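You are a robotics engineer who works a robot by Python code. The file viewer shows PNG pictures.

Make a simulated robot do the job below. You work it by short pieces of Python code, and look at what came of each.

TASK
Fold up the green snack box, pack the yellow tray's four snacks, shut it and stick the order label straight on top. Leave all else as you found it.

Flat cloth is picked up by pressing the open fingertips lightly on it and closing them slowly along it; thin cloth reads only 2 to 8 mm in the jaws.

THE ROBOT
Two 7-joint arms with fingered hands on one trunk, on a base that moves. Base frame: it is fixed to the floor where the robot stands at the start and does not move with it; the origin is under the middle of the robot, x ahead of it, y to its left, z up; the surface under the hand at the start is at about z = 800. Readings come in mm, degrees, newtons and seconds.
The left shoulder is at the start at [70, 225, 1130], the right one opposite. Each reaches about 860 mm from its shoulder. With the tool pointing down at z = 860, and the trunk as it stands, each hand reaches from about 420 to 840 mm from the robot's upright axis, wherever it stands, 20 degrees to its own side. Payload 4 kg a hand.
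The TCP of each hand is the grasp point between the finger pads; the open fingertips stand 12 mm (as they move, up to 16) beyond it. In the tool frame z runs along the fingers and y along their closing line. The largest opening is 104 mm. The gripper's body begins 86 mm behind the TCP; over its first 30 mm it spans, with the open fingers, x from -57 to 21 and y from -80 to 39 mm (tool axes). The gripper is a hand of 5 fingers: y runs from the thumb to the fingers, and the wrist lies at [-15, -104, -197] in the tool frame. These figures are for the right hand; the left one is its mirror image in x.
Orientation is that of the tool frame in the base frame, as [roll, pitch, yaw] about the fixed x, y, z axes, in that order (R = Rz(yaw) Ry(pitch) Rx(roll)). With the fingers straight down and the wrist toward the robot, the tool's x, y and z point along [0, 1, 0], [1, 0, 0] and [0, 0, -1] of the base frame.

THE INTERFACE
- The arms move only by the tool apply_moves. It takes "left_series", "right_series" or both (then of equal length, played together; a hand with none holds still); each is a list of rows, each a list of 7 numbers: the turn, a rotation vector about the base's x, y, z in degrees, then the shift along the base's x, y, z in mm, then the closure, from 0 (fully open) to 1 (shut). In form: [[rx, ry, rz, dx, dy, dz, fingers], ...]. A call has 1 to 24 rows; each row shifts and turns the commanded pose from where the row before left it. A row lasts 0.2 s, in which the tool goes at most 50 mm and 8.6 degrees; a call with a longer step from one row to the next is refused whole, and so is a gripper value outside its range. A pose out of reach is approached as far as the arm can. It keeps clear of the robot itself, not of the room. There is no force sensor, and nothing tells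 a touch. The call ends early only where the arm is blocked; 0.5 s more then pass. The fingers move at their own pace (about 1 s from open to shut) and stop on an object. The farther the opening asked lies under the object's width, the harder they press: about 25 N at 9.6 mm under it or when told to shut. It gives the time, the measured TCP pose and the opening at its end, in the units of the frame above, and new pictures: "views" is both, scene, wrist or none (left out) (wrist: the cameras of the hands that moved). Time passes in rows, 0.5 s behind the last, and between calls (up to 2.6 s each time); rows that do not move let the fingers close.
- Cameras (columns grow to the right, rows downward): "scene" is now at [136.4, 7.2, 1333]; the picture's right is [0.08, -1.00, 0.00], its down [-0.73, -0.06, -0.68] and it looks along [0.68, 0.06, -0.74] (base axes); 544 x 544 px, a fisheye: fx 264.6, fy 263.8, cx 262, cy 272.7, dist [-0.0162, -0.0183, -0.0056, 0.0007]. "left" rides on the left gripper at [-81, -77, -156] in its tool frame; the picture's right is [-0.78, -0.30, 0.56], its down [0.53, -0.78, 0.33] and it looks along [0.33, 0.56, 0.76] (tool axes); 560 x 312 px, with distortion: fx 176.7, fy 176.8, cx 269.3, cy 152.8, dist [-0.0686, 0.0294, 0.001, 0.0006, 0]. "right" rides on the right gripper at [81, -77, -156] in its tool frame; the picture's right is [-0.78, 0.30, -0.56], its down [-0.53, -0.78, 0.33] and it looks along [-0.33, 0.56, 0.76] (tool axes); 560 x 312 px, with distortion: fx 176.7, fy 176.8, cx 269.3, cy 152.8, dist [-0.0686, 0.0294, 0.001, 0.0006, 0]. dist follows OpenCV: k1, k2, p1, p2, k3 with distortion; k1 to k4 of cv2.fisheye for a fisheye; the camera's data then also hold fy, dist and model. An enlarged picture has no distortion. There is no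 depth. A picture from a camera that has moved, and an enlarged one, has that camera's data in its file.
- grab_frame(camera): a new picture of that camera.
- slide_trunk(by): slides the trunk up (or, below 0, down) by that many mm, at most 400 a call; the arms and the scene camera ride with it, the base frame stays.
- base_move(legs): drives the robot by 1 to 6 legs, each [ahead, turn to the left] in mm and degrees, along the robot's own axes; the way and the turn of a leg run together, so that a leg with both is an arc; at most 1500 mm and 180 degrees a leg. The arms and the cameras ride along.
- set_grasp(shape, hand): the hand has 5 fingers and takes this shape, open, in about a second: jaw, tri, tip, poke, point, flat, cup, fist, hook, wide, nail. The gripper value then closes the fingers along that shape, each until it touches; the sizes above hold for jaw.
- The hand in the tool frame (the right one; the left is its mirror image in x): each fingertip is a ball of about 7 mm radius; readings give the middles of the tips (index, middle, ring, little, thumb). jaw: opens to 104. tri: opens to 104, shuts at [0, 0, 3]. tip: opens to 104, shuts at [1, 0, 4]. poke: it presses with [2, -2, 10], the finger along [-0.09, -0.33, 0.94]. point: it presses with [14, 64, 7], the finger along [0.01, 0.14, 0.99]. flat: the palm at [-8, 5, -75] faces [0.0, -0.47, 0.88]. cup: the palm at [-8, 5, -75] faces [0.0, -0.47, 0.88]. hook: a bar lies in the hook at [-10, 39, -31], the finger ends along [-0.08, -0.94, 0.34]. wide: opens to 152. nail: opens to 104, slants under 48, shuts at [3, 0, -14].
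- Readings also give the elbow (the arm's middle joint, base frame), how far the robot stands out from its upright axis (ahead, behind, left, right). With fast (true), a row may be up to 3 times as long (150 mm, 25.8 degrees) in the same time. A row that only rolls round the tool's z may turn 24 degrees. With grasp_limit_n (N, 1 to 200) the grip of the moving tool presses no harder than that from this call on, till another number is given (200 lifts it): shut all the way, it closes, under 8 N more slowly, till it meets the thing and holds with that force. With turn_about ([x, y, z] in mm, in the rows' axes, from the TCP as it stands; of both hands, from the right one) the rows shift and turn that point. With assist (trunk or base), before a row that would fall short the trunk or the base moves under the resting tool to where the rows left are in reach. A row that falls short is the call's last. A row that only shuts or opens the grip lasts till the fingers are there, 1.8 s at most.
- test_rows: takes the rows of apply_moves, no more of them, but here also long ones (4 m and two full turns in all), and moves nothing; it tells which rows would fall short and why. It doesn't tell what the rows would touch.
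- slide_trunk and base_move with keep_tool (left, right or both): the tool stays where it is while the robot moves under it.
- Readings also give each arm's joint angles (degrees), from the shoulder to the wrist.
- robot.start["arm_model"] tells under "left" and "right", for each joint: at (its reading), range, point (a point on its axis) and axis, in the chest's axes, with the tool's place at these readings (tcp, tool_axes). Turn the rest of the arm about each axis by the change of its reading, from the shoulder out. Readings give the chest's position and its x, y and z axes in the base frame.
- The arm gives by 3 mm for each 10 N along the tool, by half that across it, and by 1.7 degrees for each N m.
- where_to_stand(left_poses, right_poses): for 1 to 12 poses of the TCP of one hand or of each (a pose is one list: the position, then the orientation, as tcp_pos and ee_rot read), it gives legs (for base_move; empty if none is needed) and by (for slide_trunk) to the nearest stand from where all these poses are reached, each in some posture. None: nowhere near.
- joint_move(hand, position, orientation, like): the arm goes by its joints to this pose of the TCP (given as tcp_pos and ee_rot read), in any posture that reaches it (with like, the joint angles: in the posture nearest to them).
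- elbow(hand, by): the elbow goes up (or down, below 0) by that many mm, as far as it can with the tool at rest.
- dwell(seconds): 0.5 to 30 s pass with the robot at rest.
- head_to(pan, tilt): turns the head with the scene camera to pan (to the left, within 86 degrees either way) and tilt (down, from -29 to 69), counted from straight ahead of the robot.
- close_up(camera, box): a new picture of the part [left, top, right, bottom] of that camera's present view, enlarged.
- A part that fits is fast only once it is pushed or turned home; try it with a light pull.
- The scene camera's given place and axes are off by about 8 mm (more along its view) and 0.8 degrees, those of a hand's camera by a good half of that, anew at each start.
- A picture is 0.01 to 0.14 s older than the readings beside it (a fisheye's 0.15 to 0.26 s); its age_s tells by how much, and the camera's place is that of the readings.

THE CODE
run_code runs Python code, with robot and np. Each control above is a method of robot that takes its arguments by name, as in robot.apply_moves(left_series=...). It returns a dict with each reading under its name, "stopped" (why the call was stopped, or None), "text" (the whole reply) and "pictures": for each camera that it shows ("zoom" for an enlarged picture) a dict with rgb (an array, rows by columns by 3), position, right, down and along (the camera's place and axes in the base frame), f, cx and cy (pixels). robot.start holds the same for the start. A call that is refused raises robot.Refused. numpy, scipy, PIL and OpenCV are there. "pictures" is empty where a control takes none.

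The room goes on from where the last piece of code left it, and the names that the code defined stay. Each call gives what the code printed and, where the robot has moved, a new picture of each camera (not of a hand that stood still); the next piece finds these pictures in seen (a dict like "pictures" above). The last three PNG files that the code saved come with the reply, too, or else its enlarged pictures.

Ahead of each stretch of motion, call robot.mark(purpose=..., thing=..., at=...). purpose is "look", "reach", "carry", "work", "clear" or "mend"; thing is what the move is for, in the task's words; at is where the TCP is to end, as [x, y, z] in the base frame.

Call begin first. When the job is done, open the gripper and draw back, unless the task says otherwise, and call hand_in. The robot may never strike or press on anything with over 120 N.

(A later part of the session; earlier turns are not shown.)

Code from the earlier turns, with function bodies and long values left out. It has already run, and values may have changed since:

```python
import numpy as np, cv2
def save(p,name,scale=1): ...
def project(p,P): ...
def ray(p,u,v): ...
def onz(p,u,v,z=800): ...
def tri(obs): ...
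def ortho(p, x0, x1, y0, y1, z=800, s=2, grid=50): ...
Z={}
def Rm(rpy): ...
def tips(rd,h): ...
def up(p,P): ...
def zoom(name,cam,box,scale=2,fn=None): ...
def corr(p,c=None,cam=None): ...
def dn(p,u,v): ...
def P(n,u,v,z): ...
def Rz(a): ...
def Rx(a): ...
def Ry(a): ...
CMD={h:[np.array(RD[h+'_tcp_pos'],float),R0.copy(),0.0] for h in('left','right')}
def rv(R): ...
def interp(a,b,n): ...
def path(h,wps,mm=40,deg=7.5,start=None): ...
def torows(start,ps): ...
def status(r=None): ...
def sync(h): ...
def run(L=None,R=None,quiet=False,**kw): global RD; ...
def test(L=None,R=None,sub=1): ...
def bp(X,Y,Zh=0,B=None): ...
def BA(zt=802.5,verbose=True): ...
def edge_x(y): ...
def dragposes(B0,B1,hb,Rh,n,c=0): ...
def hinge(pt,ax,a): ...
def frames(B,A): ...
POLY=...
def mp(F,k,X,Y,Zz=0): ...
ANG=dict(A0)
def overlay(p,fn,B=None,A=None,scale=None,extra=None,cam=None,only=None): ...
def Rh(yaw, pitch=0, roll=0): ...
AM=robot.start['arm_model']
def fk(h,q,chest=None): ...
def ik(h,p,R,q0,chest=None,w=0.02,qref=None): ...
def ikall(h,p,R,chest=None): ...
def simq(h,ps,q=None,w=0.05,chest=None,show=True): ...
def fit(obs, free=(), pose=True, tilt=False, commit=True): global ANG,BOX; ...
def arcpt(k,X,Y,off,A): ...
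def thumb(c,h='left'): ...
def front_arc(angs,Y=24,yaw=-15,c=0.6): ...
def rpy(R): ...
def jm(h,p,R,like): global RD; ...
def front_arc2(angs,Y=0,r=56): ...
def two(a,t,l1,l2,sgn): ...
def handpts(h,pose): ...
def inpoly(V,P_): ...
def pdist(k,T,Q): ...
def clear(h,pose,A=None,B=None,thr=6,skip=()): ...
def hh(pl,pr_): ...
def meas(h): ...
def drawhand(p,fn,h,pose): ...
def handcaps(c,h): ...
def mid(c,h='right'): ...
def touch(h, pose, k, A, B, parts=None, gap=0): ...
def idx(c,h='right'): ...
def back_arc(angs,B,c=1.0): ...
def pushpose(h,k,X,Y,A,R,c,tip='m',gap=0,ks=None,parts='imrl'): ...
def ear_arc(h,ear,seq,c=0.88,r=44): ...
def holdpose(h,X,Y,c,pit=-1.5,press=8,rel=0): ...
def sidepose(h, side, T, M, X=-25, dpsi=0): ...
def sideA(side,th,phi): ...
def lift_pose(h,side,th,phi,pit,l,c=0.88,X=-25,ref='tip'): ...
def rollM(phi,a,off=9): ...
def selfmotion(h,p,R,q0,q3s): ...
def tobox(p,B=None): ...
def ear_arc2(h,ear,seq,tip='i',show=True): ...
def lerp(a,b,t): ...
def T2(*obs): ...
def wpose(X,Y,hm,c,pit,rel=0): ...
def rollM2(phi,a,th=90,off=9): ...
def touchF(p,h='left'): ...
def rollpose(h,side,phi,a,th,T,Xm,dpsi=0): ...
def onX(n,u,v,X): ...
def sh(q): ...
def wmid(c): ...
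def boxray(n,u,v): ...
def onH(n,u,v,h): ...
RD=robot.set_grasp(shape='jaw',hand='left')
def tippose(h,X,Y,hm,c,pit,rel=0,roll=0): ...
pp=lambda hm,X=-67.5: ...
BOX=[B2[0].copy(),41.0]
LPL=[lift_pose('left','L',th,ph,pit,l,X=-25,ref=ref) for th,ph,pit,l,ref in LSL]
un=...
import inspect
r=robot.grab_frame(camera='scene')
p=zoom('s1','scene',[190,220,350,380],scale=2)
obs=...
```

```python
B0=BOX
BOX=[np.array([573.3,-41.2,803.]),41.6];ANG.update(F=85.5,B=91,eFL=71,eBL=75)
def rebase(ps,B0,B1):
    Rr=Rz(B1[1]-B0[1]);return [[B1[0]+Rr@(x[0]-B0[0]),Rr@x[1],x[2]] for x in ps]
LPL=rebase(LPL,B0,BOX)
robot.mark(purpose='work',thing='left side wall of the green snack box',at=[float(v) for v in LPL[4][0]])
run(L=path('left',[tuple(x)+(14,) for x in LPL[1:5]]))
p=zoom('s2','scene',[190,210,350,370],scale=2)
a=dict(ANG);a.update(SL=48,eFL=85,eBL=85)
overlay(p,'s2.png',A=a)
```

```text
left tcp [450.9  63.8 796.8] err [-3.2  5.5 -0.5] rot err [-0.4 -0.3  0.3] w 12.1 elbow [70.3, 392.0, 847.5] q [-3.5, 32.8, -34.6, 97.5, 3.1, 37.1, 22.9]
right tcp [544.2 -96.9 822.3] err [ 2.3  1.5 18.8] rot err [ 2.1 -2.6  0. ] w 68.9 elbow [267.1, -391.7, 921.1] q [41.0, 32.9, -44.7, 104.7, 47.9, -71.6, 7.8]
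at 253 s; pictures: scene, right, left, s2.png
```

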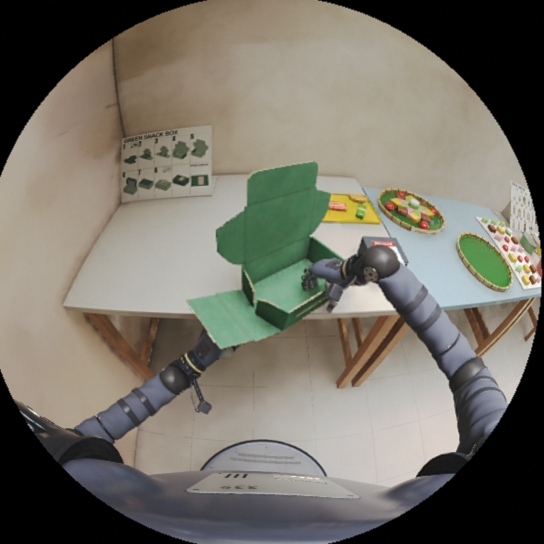

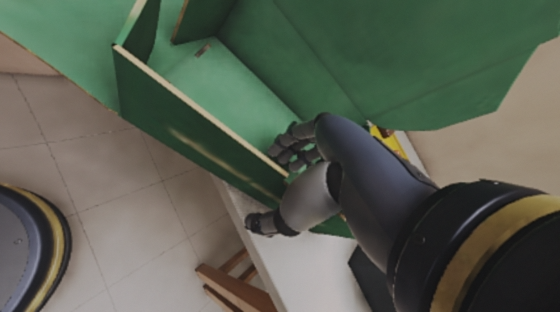

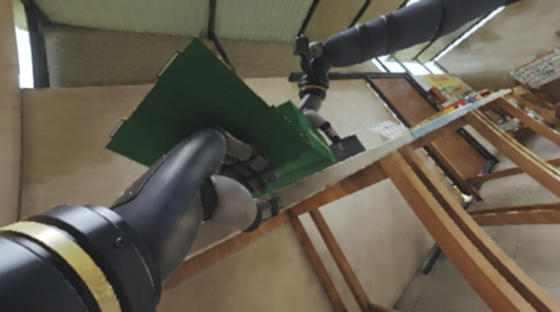

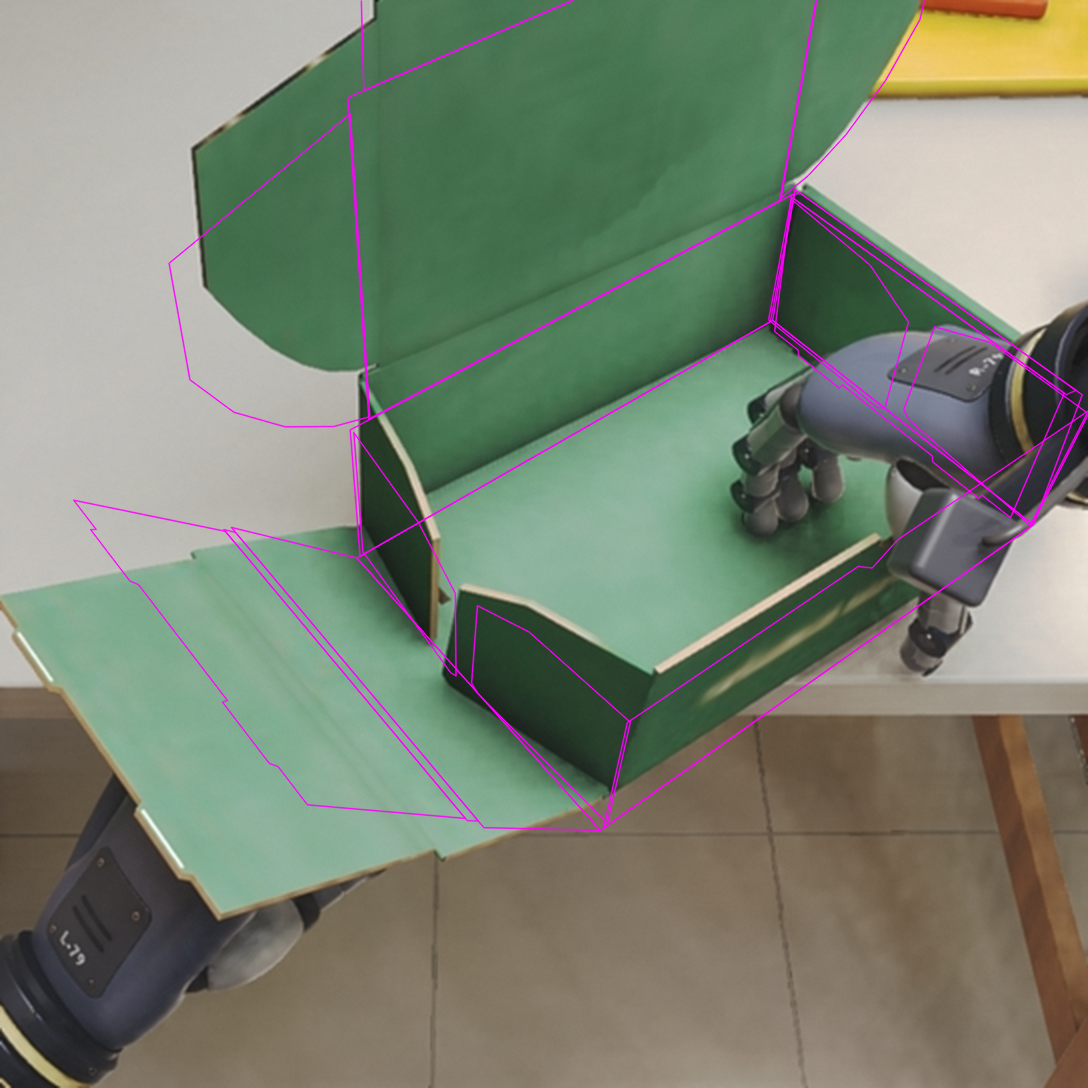

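```python
obs=[('s2',612,793,'base',-78,117.5),('s2',441,859,'SL',-78,195.5),('s2',192,553,'SL',78,195.5),('s2',221,916,'IL',-70.5,279.5),('s2',1,597,'IL',70.5,279.5),
('s2',656,670,'F',-154.3,116),('s2',363,373,'B',155.5,116),('s2',803,186,'B',155.5,-116),('s2',463,587,'eFL',-136,188),('s2',436,540,'eBL',136,188),('s2',433,637,'eBL',82,187),('s2',774,322,'base',76,-110),('s2',445,676,'eFL',-82,187)]
B,A=fit(obs,free=['F','B','eFL','eBL','SL'],tilt=True,commit=False)
overlay(Z['s2'],'s2.png',A=A,B=B)
p=zoom('r2','right',[100,0,260,100],scale=2,fn='r2.png')
p=zoom('l2','left',[200,90,380,230],scale=2,fn='l2.png')
print(tobox(tips(RD,'left')).round(),tobox(tips(RD,'right')).round())
```

```text
box [575.9 -44.1 812.7] [41.3  4.9  0.1] {'F': np.float64(84.9), 'B': np.float64(87.3), 'eFL': np.float64(69.7), 'eBL': np.float64(75.4), 'SL': np.float64(21.0)} res [0.7 2.2 3.4 2.  1.1 0.5 0.4 2.8 0.5 0.2 0.9 2.5 1.1]
[[-28. 153.   5.]
 [-11. 153.   3.]
 [  5. 155.   7.]
 [ 20. 167.  12.]
 [-22. 161. -20.]] [[ -17.  -17.   18.]
 [ -16.  -34.   16.]
 [ -19.  -50.   19.]
 [ -16.  -65.   33.]
 [-102.  -22.   15.]]
at 253 s; pictures: s2.png, r2.png, l2.png
```

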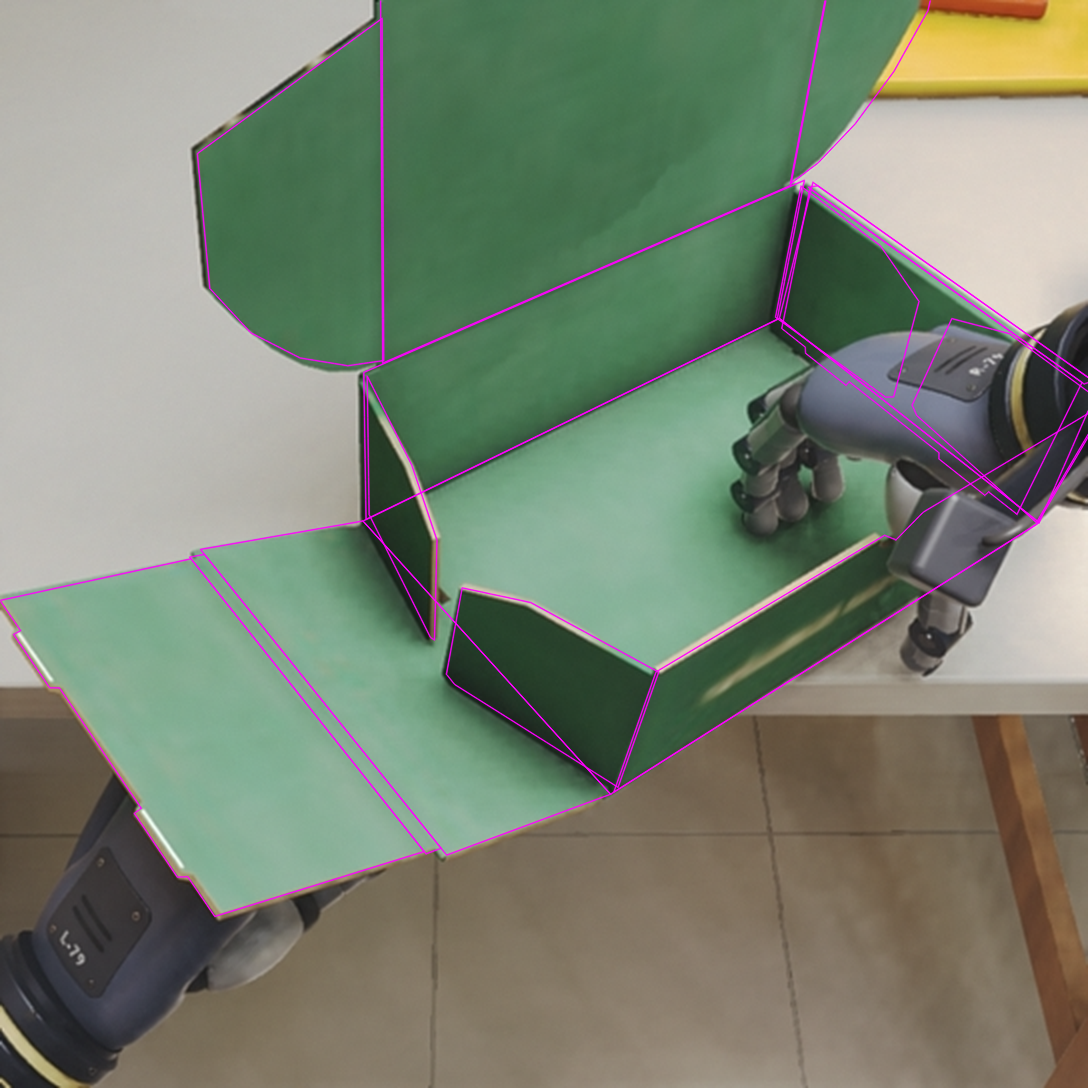

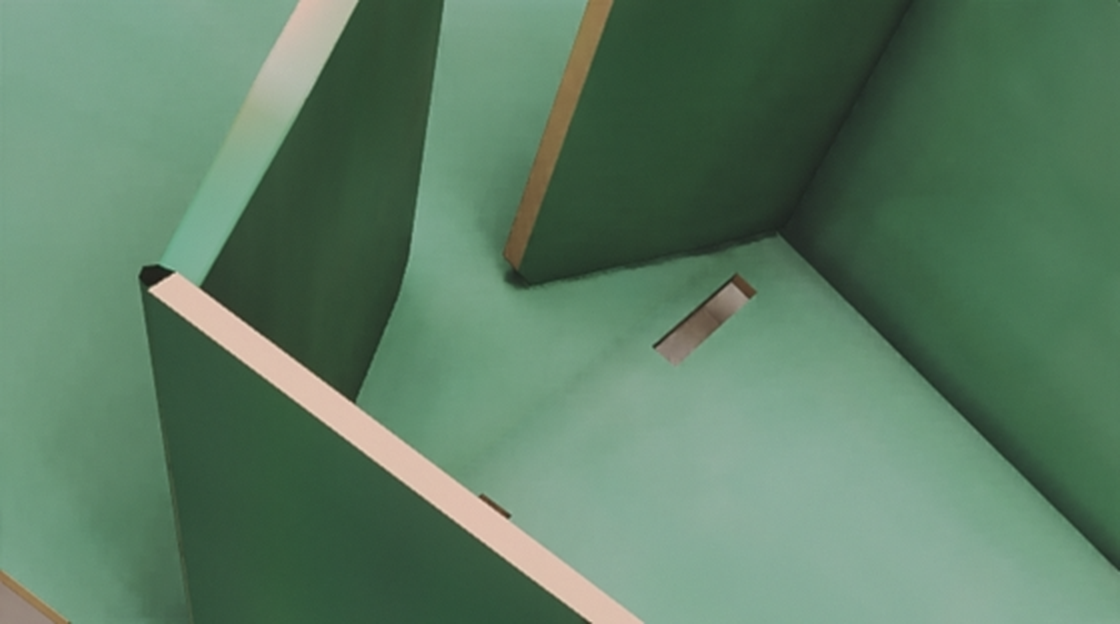

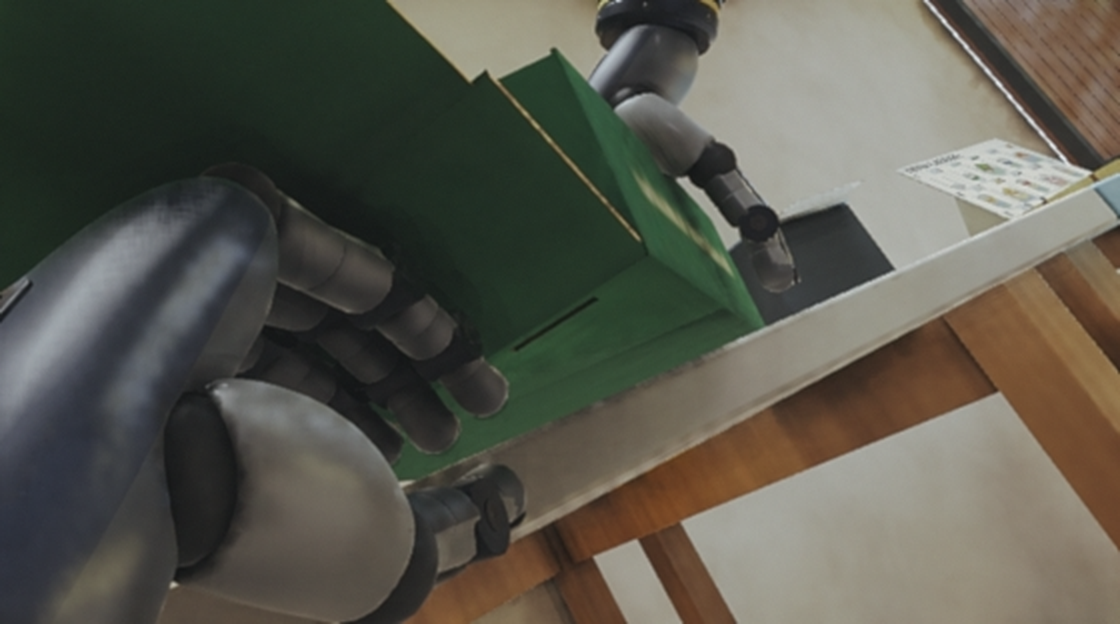

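```python
print(AM['right']['range'])
Bs=[np.array([574.5,-42.5,803.]),41.4];BOX=Bs
ANG.update(F=85.5,B=90,eFL=71,eBL=75,SL=5)
for rel in [55,70,85]:
  for pit in [0,15,30]:
    ps=[tippose('right',0,148,75,0.3,pit,rel),tippose('right',0,148,22,0.3,pit,rel),tippose('right',0,105,7,0.3,pit,rel)]
    pp=path('right',[(CMD['right'][0]+[0,0,100],None,None)]+ps)
    qs=simq('right',pp,show=False)
    print(rel,pit,qs[-1].round(),fk('right',qs[-1])[2][3].round(),round(ik('right',pp[-1][0],pp[-1][1],qs[-1])[1],1),'| q6 min',min(q[5] for q in qs).round())
    print('    out:',clear('right',ps[1],A=dict(SL=10),skip=('base',)))
    print('    in :',clear('right',ps[2],A=dict(SL=55,eFL=100,eBL=100),skip=('base',)))
```

```text
[[-66.0, 170.0], [-23.0, 147.0], [-147.0, 147.0], [2.0, 144.0], [-164.0, 164.0], [-115.0, 115.0], [-172.0, 172.0]]
55 0 [ 49.  20. -51.  88.  77. -81. -46.] [ 314. -325.  935.] 0.0 | q6 min -86.0
    out: eBL:l2(in)-9,l3(in)-8,r3(out)-2,l1(in)2 | eFL:m3(out)6
    in : eBL:r1(in)-8,r2(in)-7,r3(in)-4,m3(out)-2 | eFL:m3(out)-0,i1(out)1,i3(out)3,m1(out)3 | SL:i3(in)-1,i2(in)5 | TABLE:m3 2
55 15 [ 41.  22. -43.  86.  87. -75. -59.] [ 284. -336.  908.] 0.0 | q6 min -85.0
    out: F:t0(in)-2,t1(in)4 | eBL:r2(out)-5,l3(in)-5,r3(out)-2,l2(in)-1 | eFL:m3(out)6
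    in : F:t0(in)-3,t1(in)3 | eBL:m3(out)-2,m1(out)-1,m2(out)-1,r2(in)-1 | eFL:i1(out)-8,m1(out)-5,m3(out)-0,i2(out)-0 | SL:i3(in)-1 | TABLE:t2 -19
55 30 [ 35.  21. -36.  79.  98. -73. -73.] [ 258. -329.  882.] 0.0 | q6 min -85.0
    out: F:t0(in)-12,flange(out)-9,t1(in)-1,palm(in)-1 | eBL:r2(out)-8,r3(out)-7,l3(in)-1 | eFL:i1(in)-7,m2(out)-0,m1(in)0,i2(out)1
    in : F:flange(out)-21,palm(in)-14,t0(in)-13,t1(in)-2 | eBL:m3(out)-2,m2(out)-2,r3(in)1,r2(in)3 | eFL:i2(in)-8,i1(in)-7,m1(in)-5,m2(in)-5 | SL:i3(in)-1 | TABLE:t2 -40
70 0 [ 54.  16. -52.  77.  83. -88. -64.] [ 333. -300.  950.] 0.0 | q6 min -92.0
    out: eBL:l2(out)-3,l3(out)0,l1(out)1,r3(out)3 | eFL:m3(out)6
    in : eBL:r1(out)-9,r2(out)-8,r3(in)-7,m3(out)-2 | eFL:i1(out)-4,i3(out)-2,m3(out)-0,m1(out)2 | SL:i3(in)2 | TABLE:m3 2
70 15 [ 48.  16. -44.  71.  92. -87. -75.] [ 316. -302.  927.] 0.0 | q6 min -87.0
    out: eBL:l2(in)-9,l3(in)-8,r2(out)-1,r3(out)2 | eFL:i1(out)2,i2(out)5,m3(out)6
    in : eBL:r2(in)-5,r3(in)-4,m3(out)-2,r1(in)-1 | eFL:i1(in)-9,i2(out)-6,m1(in)-4,i3(out)-2 | SL:i3(in)3 | TABLE:t2 -19
70 30 [ 44.  14. -38.  61. 101. -89. -86.] [ 304. -291.  910.] 0.0 | q6 min -89.0
    out: F:flange(in)2 | eBL:r2(in)-8,l3(out)-7,r3(out)-3,l2(in)-1 | eFL:i1(in)-9,i2(out)-6,m2(in)1,m1(in)1 | TABLE:t1 -12
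    in : F:wrist(in)-7,flange(in)-7 | eBL:r3(in)-2,m3(out)-2,m2(out)-2,r2(in)1 | eFL:i2(out)-9,i3(out)-6,m2(in)-3,m1(in)-3 | SL:i3(in)3 | eFR:wrist(in)-6 | SR:wrist(in)-8 | TR:wrist(out)-13,flange(in)6 | IR:wrist(out)-13,flange(out)5 | TABLE:t2 -40
85 0 [ 58.  10. -53.  65.  86. -96. -81.] [ 352. -268.  970.] 0.0 | q6 min -99.0
    out: eBL:l2(out)5,l1(out)6 | eFL:i3(out)4,m3(out)6
    in : eBL:r3(in)-8,r1(out)-7,l2(in)-3,r2(out)-3 | eFL:i1(out)-8,i3(out)-6,i2(out)-1,m3(out)-0 | TABLE:m3 2
85 15 [ 56.   8. -47.  53.  94. -98. -91.] [ 347. -259.  959.] 0.0 | q6 min -99.0
    out: eBL:l2(in)-7,l1(in)-3,l3(out)0,r2(out)3 | eFL:i1(out)-1,i2(out)-0,i3(out)4,m3(out)6 | TABLE:t2 -4
    in : eBL:r2(in)-9,r3(in)-8,r1(in)-5,m3(out)-2 | eFL:i2(in)-9,i1(in)-8,i3(out)-6,m1(out)-2 | TABLE:t2 -19
85 30 [  57.    4.  -42.   35.  101. -103. -103.] [ 350. -234.  961.] 0.0 | q6 min -103.0
    out: eBL:l2(out)-8,l3(out)-7,r2(out)-7,r1(in)-2 | eFL:i2(out)-8,i1(in)-6,i3(out)-0,m2(in)2 | TABLE:t2 -25
    in : F:cam(out)5 | eBL:r3(in)-6,r2(in)-3,m2(out)-2,m3(out)-2 | eFL:i3(out)-8,i2(in)-6,m2(out)-2,m3(out)-2 | eFR:wrist(in)-4 | SR:wrist(in)-12,flange(in)4 | TR:wrist(out)-15,flange(out)-3 | IR:wrist(in)-14,flange(out)-4 | TABLE:t2 -40
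at 253 s; pictures: none, as the robot has not moved
```

```python
def thpose(Xt,Yt,c,pit,rel,press=0,roll=0,h='right'):
    R=Rh(BOX[1]+rel,pit,roll);return [bp(Xt,Yt,7.4-press)-R@thumb(c,h),R,c]
def earang(pose,k,h='right'):
    for e in np.arange(66,150,1.0):
        a=dict(ANG);a[k]=e;F=frames(BOX,a);N,Q,r=handpts(h,pose)
        m=np.array([n[0] in 'imrl' for n in N])
        d,zz,ins=pdist(k,F[k],Q[m]);bad=((d-r[m])<0.5)|(ins&(zz>0)&(zz<45))
        if not bad.any(): return e
Xt,Yt=-32,38
for c,pit in [(0,10),(0.1,12),(0.2,15),(0.22,22),(0.22,30),(0.22,38),(0.22,44)]:
    ps=thpose(Xt,Yt,c,pit,80)
    q,e=ik('right',ps[0],ps[1],[56,8,-47,53,94,-98,-91])
    print(c,pit,tobox(ps[0]+ps[1]@mid(c)).round(),'ears',earang(ps,'eFL'),earang(ps,'eBL'),q.round(),round(e,1),'|',clear('right',ps,A=dict(SL=5 if c<.2 else 55),skip=('base','eFL','eBL')))
print(bp(Xt,Yt),edge_x(bp(Xt,Yt)[1]))
```

```text
0 10 [ -1. 151.  26.] ears 93.0 87.0 [ 53.  12. -48.  71.  90. -93. -75.] 0.0 | TABLE:t2 2
0.1 12 [ -3. 140.  28.] ears 89.0 96.0 [ 52.  12. -47.  69.  92. -94. -77.] 0.0 | TABLE:t2 2
0.2 15 [ -5. 129.  31.] ears 91.0 107.0 [ 52.  12. -45.  67.  94. -94. -79.] 0.0 | SL:i3(in)-1,m3(in)1,r3(in)6 | TABLE:t2 2
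0.22 22 [ -6. 124.  41.] ears 97.0 111.0 [ 51.  12. -42.  63.  99. -96. -83.] 0.0 | TABLE:t2 2
0.22 30 [ -7. 118.  53.] ears 102.0 112.0 [ 51.  11. -39.  57. 104. -98. -87.] 0.0 | TABLE:t2 2
0.22 38 [ -8. 111.  65.] ears 105.0 66.0 [  51.   10.  -36.   51.  108. -101.  -91.] 0.0 | TABLE:t2 2
0.22 44 [ -9. 105.  72.] ears 77.0 66.0 [  51.    8.  -34.   45.  111. -104.  -93.] 0.0 | eFR:flange(in)-0,wrist(out)0 | SR:wrist(out)-4,flange(in)-1 | TR:flange(out)-7,wrist(out)-4 | IR:flange(out)-7,wrist(in)-1 | TABLE:t2 2
[525.36659489 -35.15775904 803.        ] 504.45325175972954
at 253 s; pictures: none, as the robot has not moved
```

```python
for Yt,c,pit in [(38,0,10),(44,0,10),(44,0,4),(60,0.15,8)]:
    ps=thpose(Xt,Yt,c,pit,80)
    print(Yt,c,pit,clear('right',ps,A=dict(SL=5,eFL=70,eBL=75),skip=('base',),thr=12))
    for n,a,b,r in handcaps(c,'right')[:12]:
        if n[1]!='2': print('   ',n,tobox(ps[0]+ps[1]@a).round(),tobox(ps[0]+ps[1]@b).round())
```

```text
38 0 10 eBL:l2(in)-6,r2(out)-3,l3(out)-2,r1(in)3 | eFL:i2(in)-8,i1(in)-2,i3(out)-1,m2(out)5 | TABLE:t2 2
    i1 [-31. 104. 102.] [-25. 129.  67.]
    i3 [-20. 145.  42.] [-17. 154.  26.]
    m1 [-12. 111. 101.] [ -4. 146.  76.]
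    m3 [ -2. 151.  46.] [ -1. 151.  26.]
    r1 [  6. 102. 103.] [ 12. 133.  75.]
    r3 [ 15. 144.  48.] [ 16. 148.  30.]
    l1 [ 22.  89. 107.] [ 27. 120.  86.]
    l3 [ 29. 134.  64.] [ 30. 141.  49.]
44 0 10 eBL:l2(out)-2,r2(out)2,l3(out)3,r1(out)5 | eFL:i2(out)-8,i1(in)-8,i3(out)4,m2(out)9 | TABLE:t2 2
    i1 [-31. 110. 102.] [-25. 135.  67.]
    i3 [-20. 151.  42.] [-17. 160.  26.]
    m1 [-12. 117. 101.] [ -4. 152.  76.]
    m3 [ -2. 157.  46.] [ -1. 157.  26.]
    r1 [  6. 108. 103.] [ 12. 139.  75.]
    r3 [ 15. 150.  48.] [ 16. 154.  30.]
    l1 [ 22.  95. 107.] [ 27. 126.  86.]
    l3 [ 29. 140.  64.] [ 30. 147.  49.]
44 0 4 eBL:l1(out)-2,l2(out)-2,r1(out)2,r2(out)4 | eFL:i1(out)-9,i2(out)-5,m1(out)5,i3(out)7 | SL:m3(in)3,i3(in)3,r3(in)7 | TABLE:t2 2
    i1 [-30. 120.  95.] [-24. 140.  57.]
    i3 [-20. 154.  31.] [-17. 161.  14.]
    m1 [-10. 126.  92.] [ -3. 158.  64.]
    m3 [ -1. 161.  34.] [ -1. 158.  14.]
    r1 [  8. 117.  95.] [ 13. 145.  64.]
    r3 [ 15. 153.  36.] [ 16. 156.  18.]
    l1 [ 24. 105. 100.] [ 28. 133.  76.]
    l3 [ 30. 145.  52.] [ 31. 151.  37.]
60 0.15 8 eBL:l2(out)1,l1(out)2,l3(out)8,r1(out)10 | eFL:i1(out)3,i2(out)7,m1(out)10,m3(out)11 | SL:m3(in)9,i3(in)9 | TABLE:t2 2
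    i1 [-32. 125.  99.] [-24. 154.  68.]
    i3 [-21. 160.  39.] [-20. 161.  20.]
    m1 [-13. 128.  97.] [ -5. 162.  70.]
    m3 [ -4. 163.  40.] [ -3. 158.  20.]
    r1 [  5. 119.  99.] [ 11. 150.  71.]
    r3 [ 13. 156.  43.] [ 14. 156.  24.]
    l1 [ 21. 107. 104.] [ 26. 135.  79.]
    l3 [ 27. 146.  55.] [ 28. 150.  39.]
at 253 s; pictures: none, as the robot has not moved
```

```python
Xt,Yt=-28,60
for c,pit in [(0.15,12),(0.15,16),(0.2,14)]:
    ps=thpose(Xt,Yt,c,pit,82)
    print(c,pit,tobox(ps[0]+ps[1]@mid(c)).round(),clear('right',ps,A=dict(SL=5,eFL=70,eBL=75),skip=('base',),thr=10))
for c,pit in [(0.15,14),(0.25,15),(0.35,17),(0.42,22),(0.42,30),(0.42,36),(0.3,36),(0.15,36),(0.1,40)]:
    ps=thpose(Xt,Yt,c,pit,82)
    q,e=ik('right',ps[0],ps[1],[56,8,-47,53,94,-98,-91])
    print(c,pit,tobox(ps[0]+ps[1]@mid(c)).round(),'ears',earang(ps,'eFL'),earang(ps,'eBL'),q.round(),round(e,1),'|',clear('right',ps,A=dict(SL=5 if c<.3 else 55),skip=('base','eFL','eBL')))
print(bp(Xt,Yt),edge_x(bp(Xt,Yt)[1]))
```

```text
0.15 12 [ -3. 158.  27.] eBL:l2(out)2,l1(out)5,l3(out)7,r2(out)9 | eFL:i1(out)3,i2(out)5 | TABLE:t2 2
0.15 16 [ -3. 156.  34.] eBL:l2(out)0,l3(out)3,r2(out)7,r3(out)10 | eFL:i2(out)3,i1(out)4,i3(out)9,m2(out)10 | TABLE:t2 2
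0.2 14 [ -4. 152.  29.] eBL:l2(out)-3,l3(out)1,r2(out)5,l1(in)6 | eFL:i2(out)2,i1(out)3,m3(out)6,i3(out)7 | TABLE:t2 2
0.15 14 [ -3. 157.  30.] ears 67.0 75.0 [ 52.  10. -47.  69.  93. -94. -77.] 0.0 | TABLE:t2 2
0.25 15 [ -4. 147.  29.] ears 72.0 86.0 [ 52.  11. -46.  68.  94. -94. -79.] 0.0 | TABLE:t2 2
0.35 17 [ -6. 136.  30.] ears 81.0 96.0 [ 52.  11. -45.  66.  95. -95. -81.] 0.0 | SL:i3(in)-7,m3(in)-6,r3(in)-1,m2(in)1 | TABLE:t2 2
0.42 22 [ -7. 127.  34.] ears 88.0 105.0 [ 51.  11. -43.  62.  98. -96. -84.] 0.0 | SL:i3(in)2,m3(in)4 | TABLE:t2 2
0.42 30 [ -8. 123.  43.] ears 95.0 109.0 [ 51.  10. -40.  57. 103. -99. -88.] 0.0 | TABLE:t2 2
0.42 36 [ -8. 119.  50.] ears 100.0 112.0 [  51.    8.  -38.   52.  107. -101.  -91.] 0.0 | TABLE:t2 2
0.3 36 [ -7. 129.  57.] ears 89.0 74.0 [  50.    8.  -38.   53.  107. -100.  -89.] 0.0 | TABLE:t2 2
0.15 36 [ -5. 142.  66.] ears 74.0 66.0 [  50.    8.  -38.   55.  107. -100.  -88.] 0.0 | TABLE:t2 2
0.1 40 [ -5. 141.  75.] ears 66.0 66.0 [  50.    8.  -37.   52.  109. -101.  -89.] 0.0 | TABLE:t2 2
[513.81817813 -16.01006805 803.        ] 502.8448457163037
at 253 s; pictures: none, as the robot has not moved
```

```python
Xt,Yt,REL=-20,61,87
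E0=thpose(Xt,Yt,0.15,12,REL,press=6)
print(clear('right',thpose(Xt,Yt,0.15,12,REL),A=dict(SL=5,eFL=70,eBL=75),skip=('base',),thr=10),tobox(E0[0]+E0[1]@mid(0.15)).round())
c0=CMD['right']
w1=[c0[0]+[0,0,100],c0[1],0.3]
w2=[E0[0]+[0,0,88],E0[1],0.15]
rp=path('right',[tuple(w1)+(35,),tuple(w2),(E0[0]+[0,0,18],E0[1],0.15,25),tuple(E0)+(9,)],deg=8.4)
for i,x in enumerate(rp): print(i,tobox(x[0]).round(),clear('right',x,A=dict(SL=5,eFL=70,eBL=75),skip=('base',),thr=8))
qs=simq('right',rp,show=False);print(qs[-1].round())
test(R=rp)
LPL=rebase(LPL,[np.array([573.3,-41.2,803.]),41.6],BOX)
```

```text
eBL:l2(out)6,l1(out)7 | eFL:i1(out)4,i2(out)6 | TABLE:t2 2 [ -4. 161.  21.]
0 [-61. -20.  34.] 
1 [-61. -20.  67.] 
2 [-61. -20. 101.] 
3 [-57.  -8. 101.] 
4 [-53.   3. 101.] 
5 [-49.  15. 101.] 
6 [-45.  27. 101.] 
7 [-41.  39. 101.] 
8 [-37.  51. 101.] 
9 [-33.  63. 101.] 
10 [-29.  75. 102.] 
11 [-25.  87. 102.] 
12 [-21.  99. 102.] 
13 [-17. 111. 102.] 
14 [-17. 111.  79.] 
15 [-17. 111.  55.] 
16 [-17. 111.  32.] 
17 [-17. 111.  23.] eBL:l2(out)8 | eFL:i1(out)6,i2(out)6 | TABLE:t2 5
18 [-17. 111.  14.] eBL:l1(out)3,l2(out)4 | eFL:i1(out)-1,i2(out)4 | TABLE:t2 -4
[ 54.   8. -49.  65.  92. -96. -82.]
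every row is in reach
right fingertips at the last pose, as now bent (base frame): [[459.0, 58.0, 824.0], [471.0, 68.0, 823.0], [485.0, 78.0, 826.0], [498.0, 86.0, 840.0], [514.0, -4.0, 806.0]]
at 253 s; pictures: scene
```

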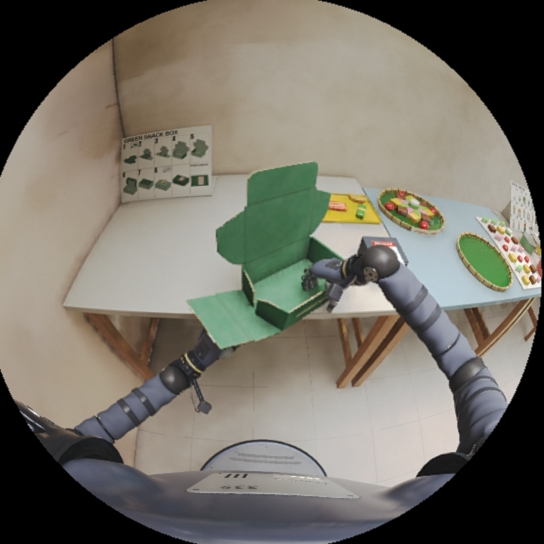

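```python
robot.mark(purpose='mend',thing='left ears of the green snack box, which block the side wall',at=[float(v) for v in E0[0]])
low=lerp(LPL[0],LPL[1],0.45)
lp=path('left',[tuple(LPL[3])+(18,),tuple(LPL[2])+(18,),tuple(low)+(18,)])
rr=[CMD['right']]*(len(lp)+1)+rp[:15]
run(L=lp,R=rr)
p=zoom('s3','scene',[190,210,350,370],scale=2)
a=dict(ANG);a.update(SL=0)
overlay(p,'s3.png',A=a)
p=zoom('r3','right',[140,20,400,180],scale=2);overlay(p,'r3.png',A=a)
```

```text
left tcp [451.3  61.6 737.2] err [-0.3 -0.4  0.8] rot err [0.1 0.1 0.2] w 12.5 elbow [79.1, 371.9, 834.5] q [-1.5, 28.6, -37.0, 83.9, 1.4, 47.5, 21.7]
right tcp [487.   29.5 883.6] err [-1.5  0.4  1.9] rot err [0.1 0.1 0. ] w 89.0 elbow [360.3, -279.5, 988.3] q [61.9, 12.0, -54.7, 71.0, 102.3, -94.5, -74.3]
at 259 s; pictures: scene, right, left, s3.png, r3.png
```

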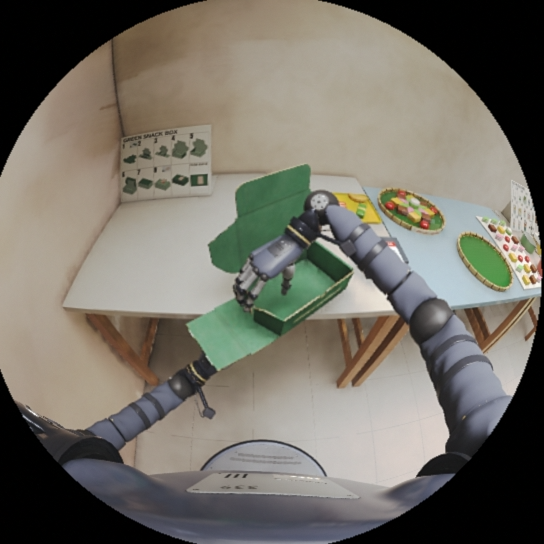

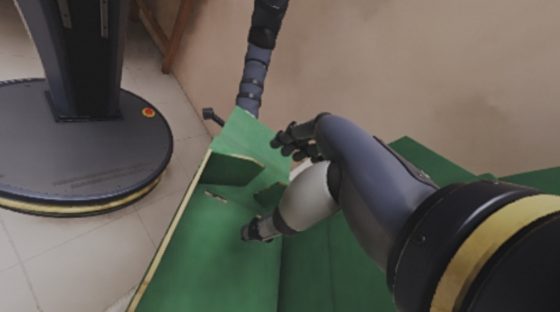

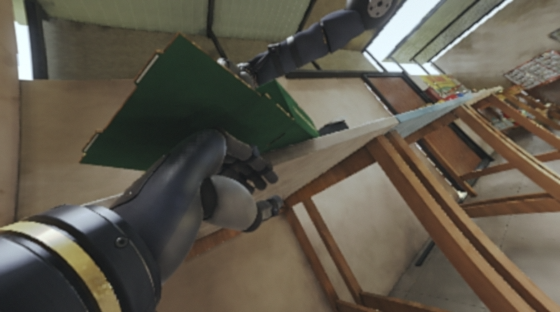

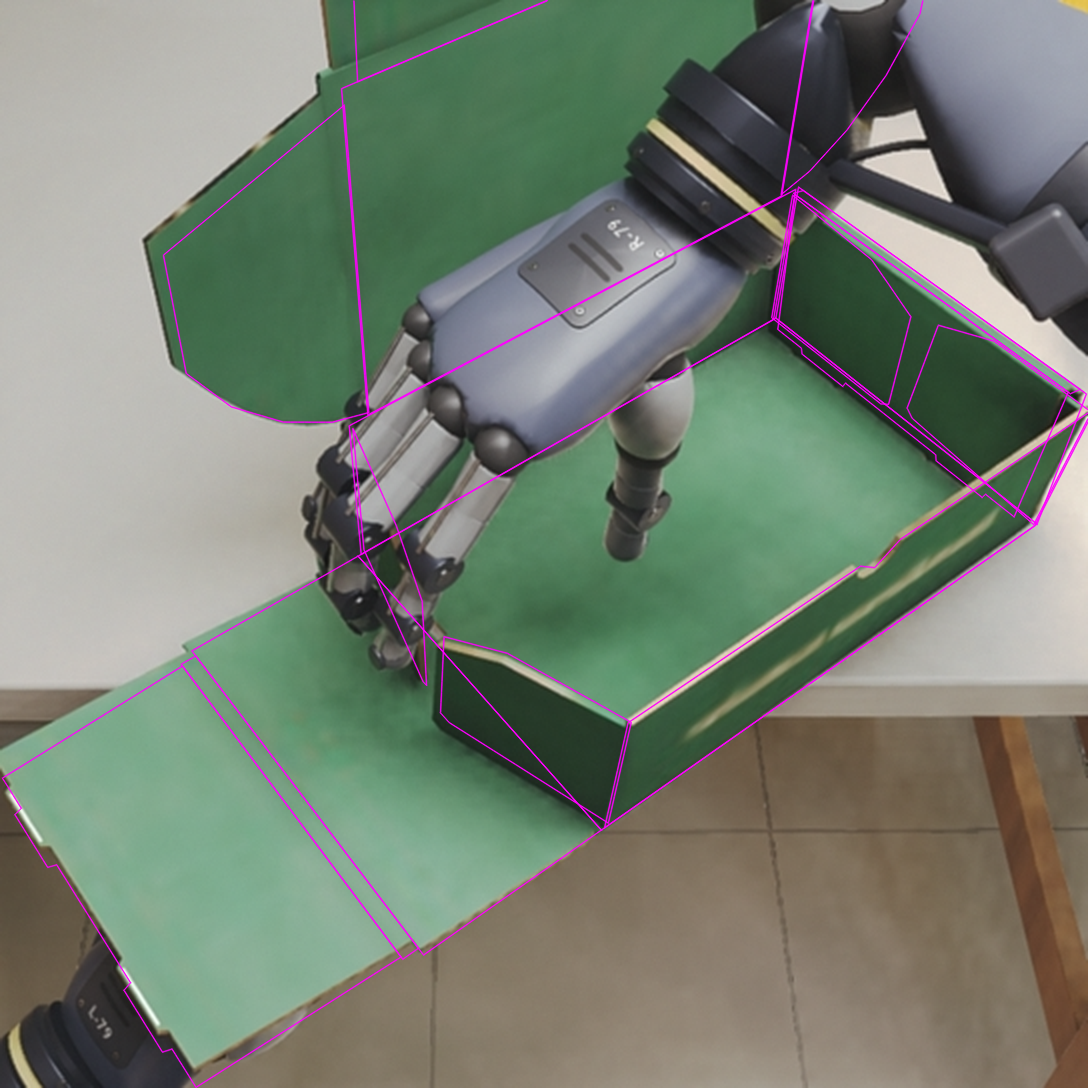

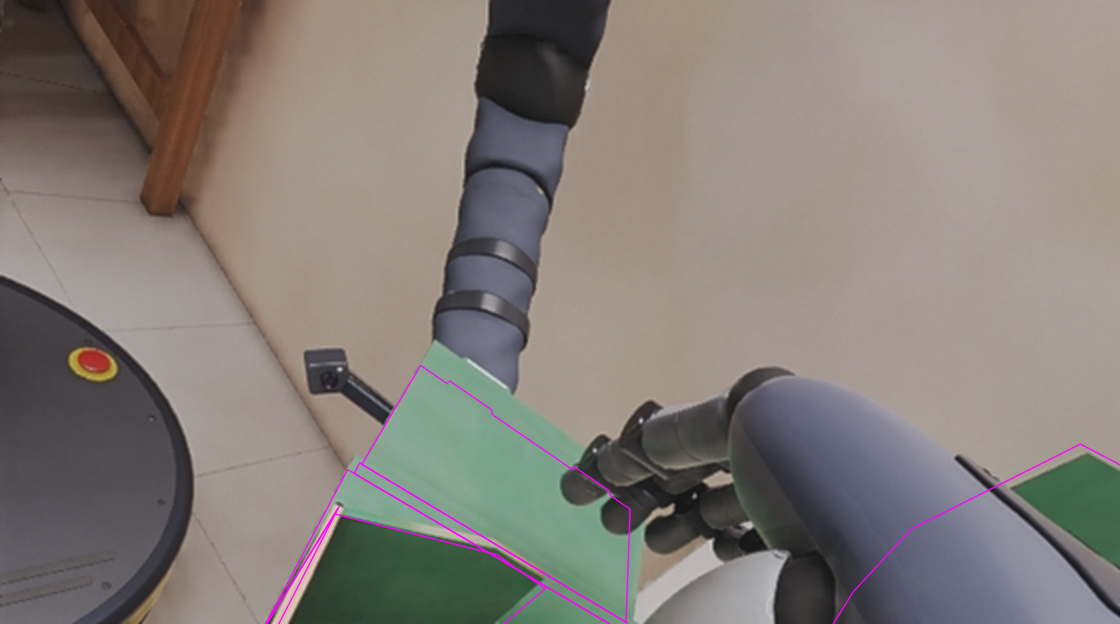

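```python
ANG.update(B=87.5,SL=5)
E0=thpose(Xt,Yt,0.15,13,REL,press=5)
rp=path('right',[(E0[0]+[0,0,18],E0[1],0.15,25),tuple(E0)+(9,)])+[E0]
sq=[thpose(Xt,Yt,c,pit,REL,press=5) for c,pit in [(0.20,14),(0.25,15),(0.30,17),(0.35,19),(0.40,22),(0.45,25),(0.48,28)]]
run(R=rp+sq)
print(tobox(tips(RD,'right')).round())
p=zoom('s4','scene',[190,210,350,370],scale=2)
overlay(p,'s4.png')
p=zoom('r4','right',[140,60,400,260],scale=2,fn='r4.png')
```

```text
left tcp [451.1  61.7 737.2] err [-0.5 -0.3  0.8] rot err [0.1 0.1 0.2] w 12.5 elbow [75.9, 371.8, 833.3] q [-1.5, 28.6, -37.0, 83.9, 1.4, 47.5, 21.7]
right tcp [502.3  12.4 825.9] err [ 1.1 -0.6  2.8] rot err [-0.  -0.3 -0.1] w 47.7 elbow [351.5, -261.7, 956.3] q [56.3, 9.4, -49.8, 51.7, 108.7, -98.7, -92.6]
[[-22. 119.  35.]
 [ -5. 117.  36.]
 [ 11. 115.  37.]
 [ 26. 117.  53.]
 [-20.  68.   9.]]
at 263 s; pictures: scene, right, s4.png, r4.png
```

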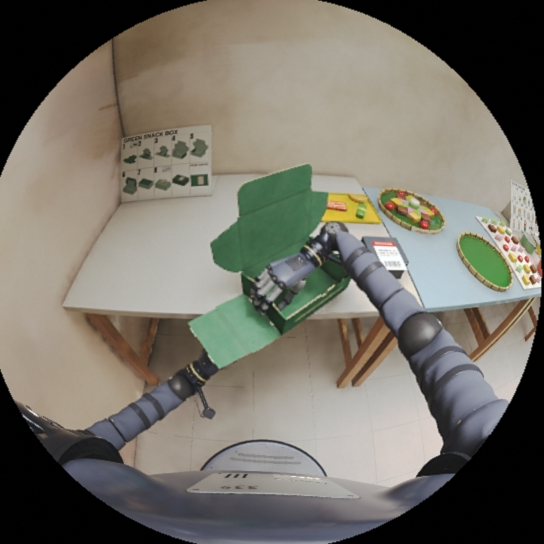

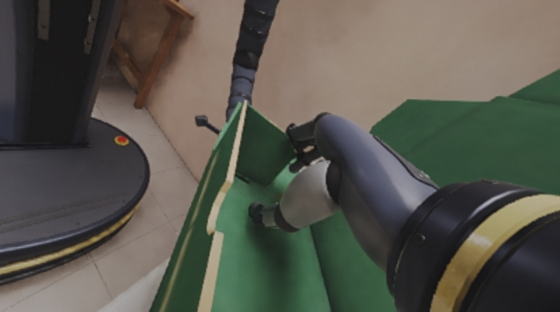

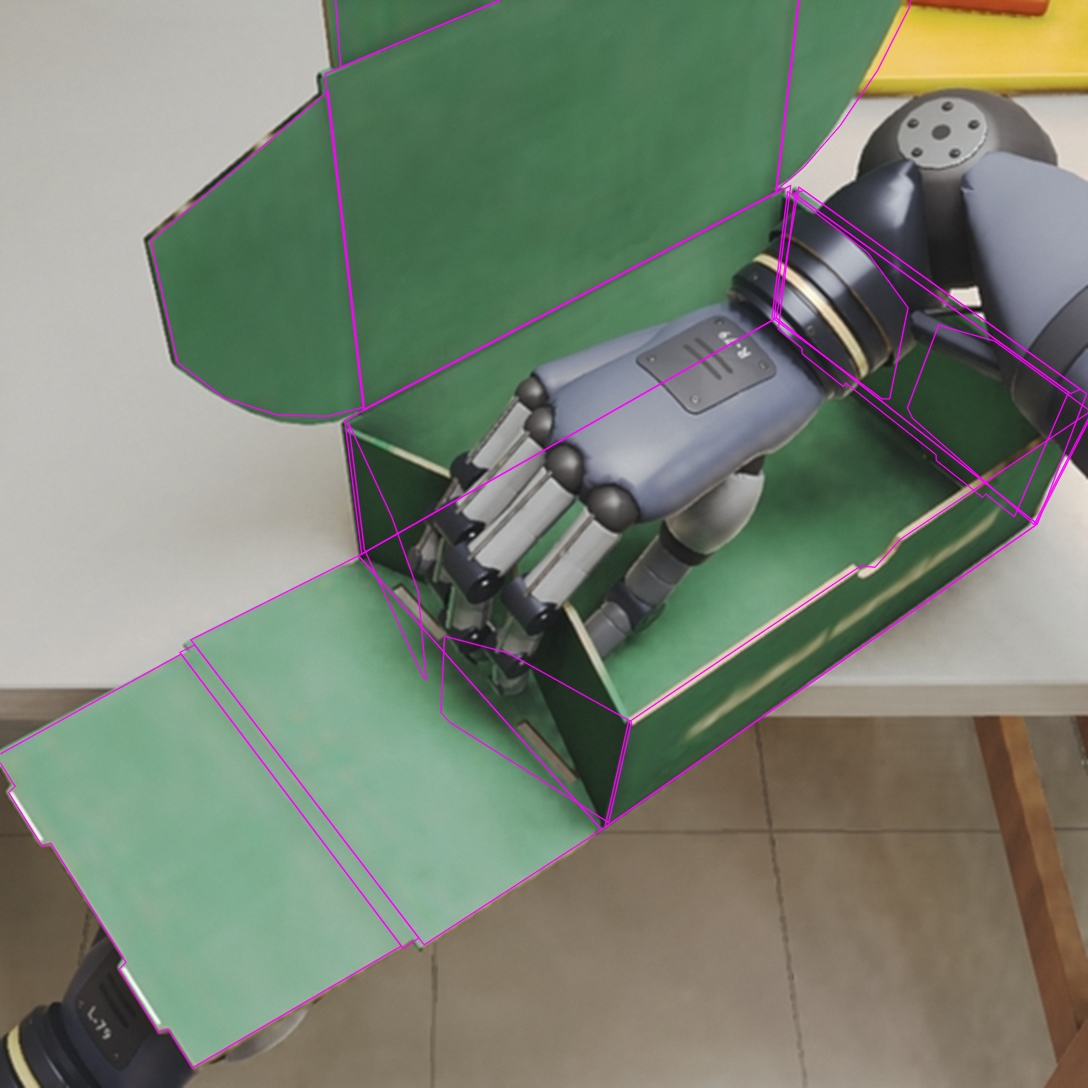

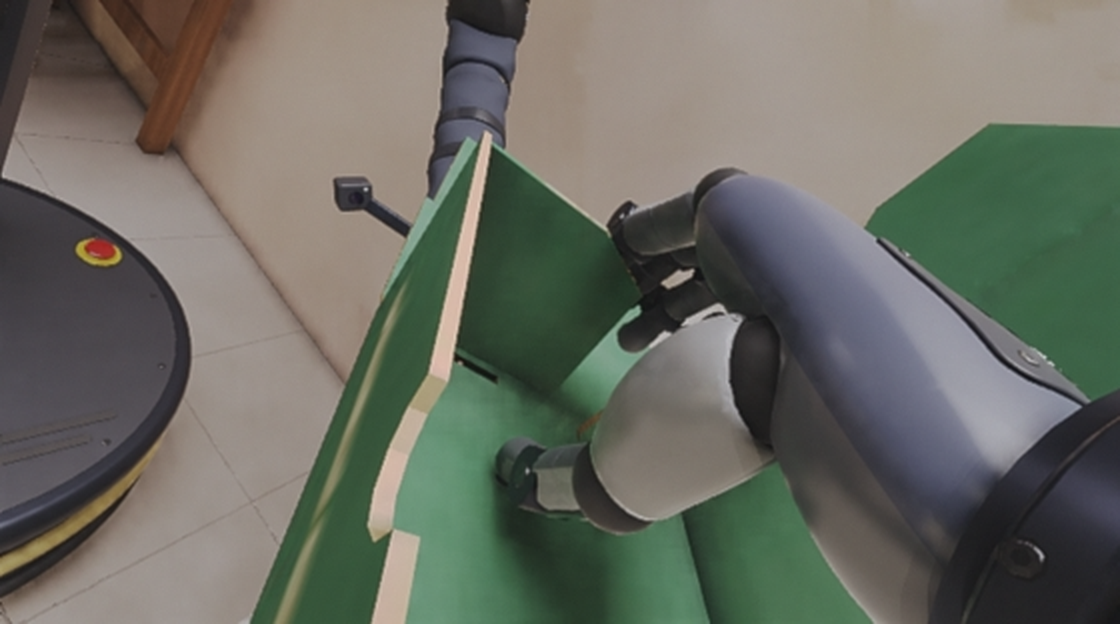

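```python
sq=[thpose(Xt,Yt+1,c,pit,REL,press=pr) for c,pit,pr in [(0.51,30,7),(0.55,32,8.5),(0.59,34,9),(0.62,36,9.5)]]
print(clear('right',thpose(Xt,Yt+1,0.62,36,REL,press=2),A=dict(SL=90),skip=('base','eFL','eBL'),thr=10))
robot.mark(purpose='work',thing='left side wall of the green snack box',at=[float(v) for v in LPL[5][0]])
lp=path('left',[tuple(x)+(14,) for x in LPL[1:6]])
run(L=lp,R=sq)
print(tobox(tips(RD,'right')).round(),tobox(tips(RD,'left')).round())
p=zoom('s5','scene',[190,210,350,370],scale=2)
a=dict(ANG);a.update(SL=60,eFL=110,eBL=115)
overlay(p,'s5.png',A=a)
p=zoom('l5','left',[140,20,400,240],scale=2,fn='l5.png')
```

```text
SL:m2(in)2,m3(in)3,i3(in)4,i2(in)5 | TL:m2(in)6,m1(in)7 | IL:m1(in)7,m2(in)7 | SR:wrist(in)3 | TR:wrist(out)0 | IR:wrist(out)1 | TABLE:t2 -0
left tcp [451.8  58.8 824.4] err [-0.7  0.7  2.2] rot err [ 0.3 -0.   0.3] w 13.3 elbow [67.6, 406.6, 853.0] q [-3.6, 35.2, -34.1, 104.3, 3.6, 30.5, 24.0]
right tcp [505.1   8.8 826.3] err [-0.8  1.8  8.1] rot err [ 0.1 -0.4  0.2] w 41.0 elbow [356.4, -247.7, 960.0] q [57.0, 6.4, -47.2, 40.4, 112.5, -103.5, -99.1]
[[-22. 109.  35.]
 [ -6. 107.  37.]
 [  9. 103.  38.]
 [ 24.  97.  49.]
 [-18.  68.   9.]] [[-31. 150.  33.]
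 [-15. 150.  32.]
 [  2. 152.  34.]
 [ 17. 164.  40.]
 [-25. 159.   7.]]
at 266 s; pictures: scene, right, left, s5.png, l5.png
```

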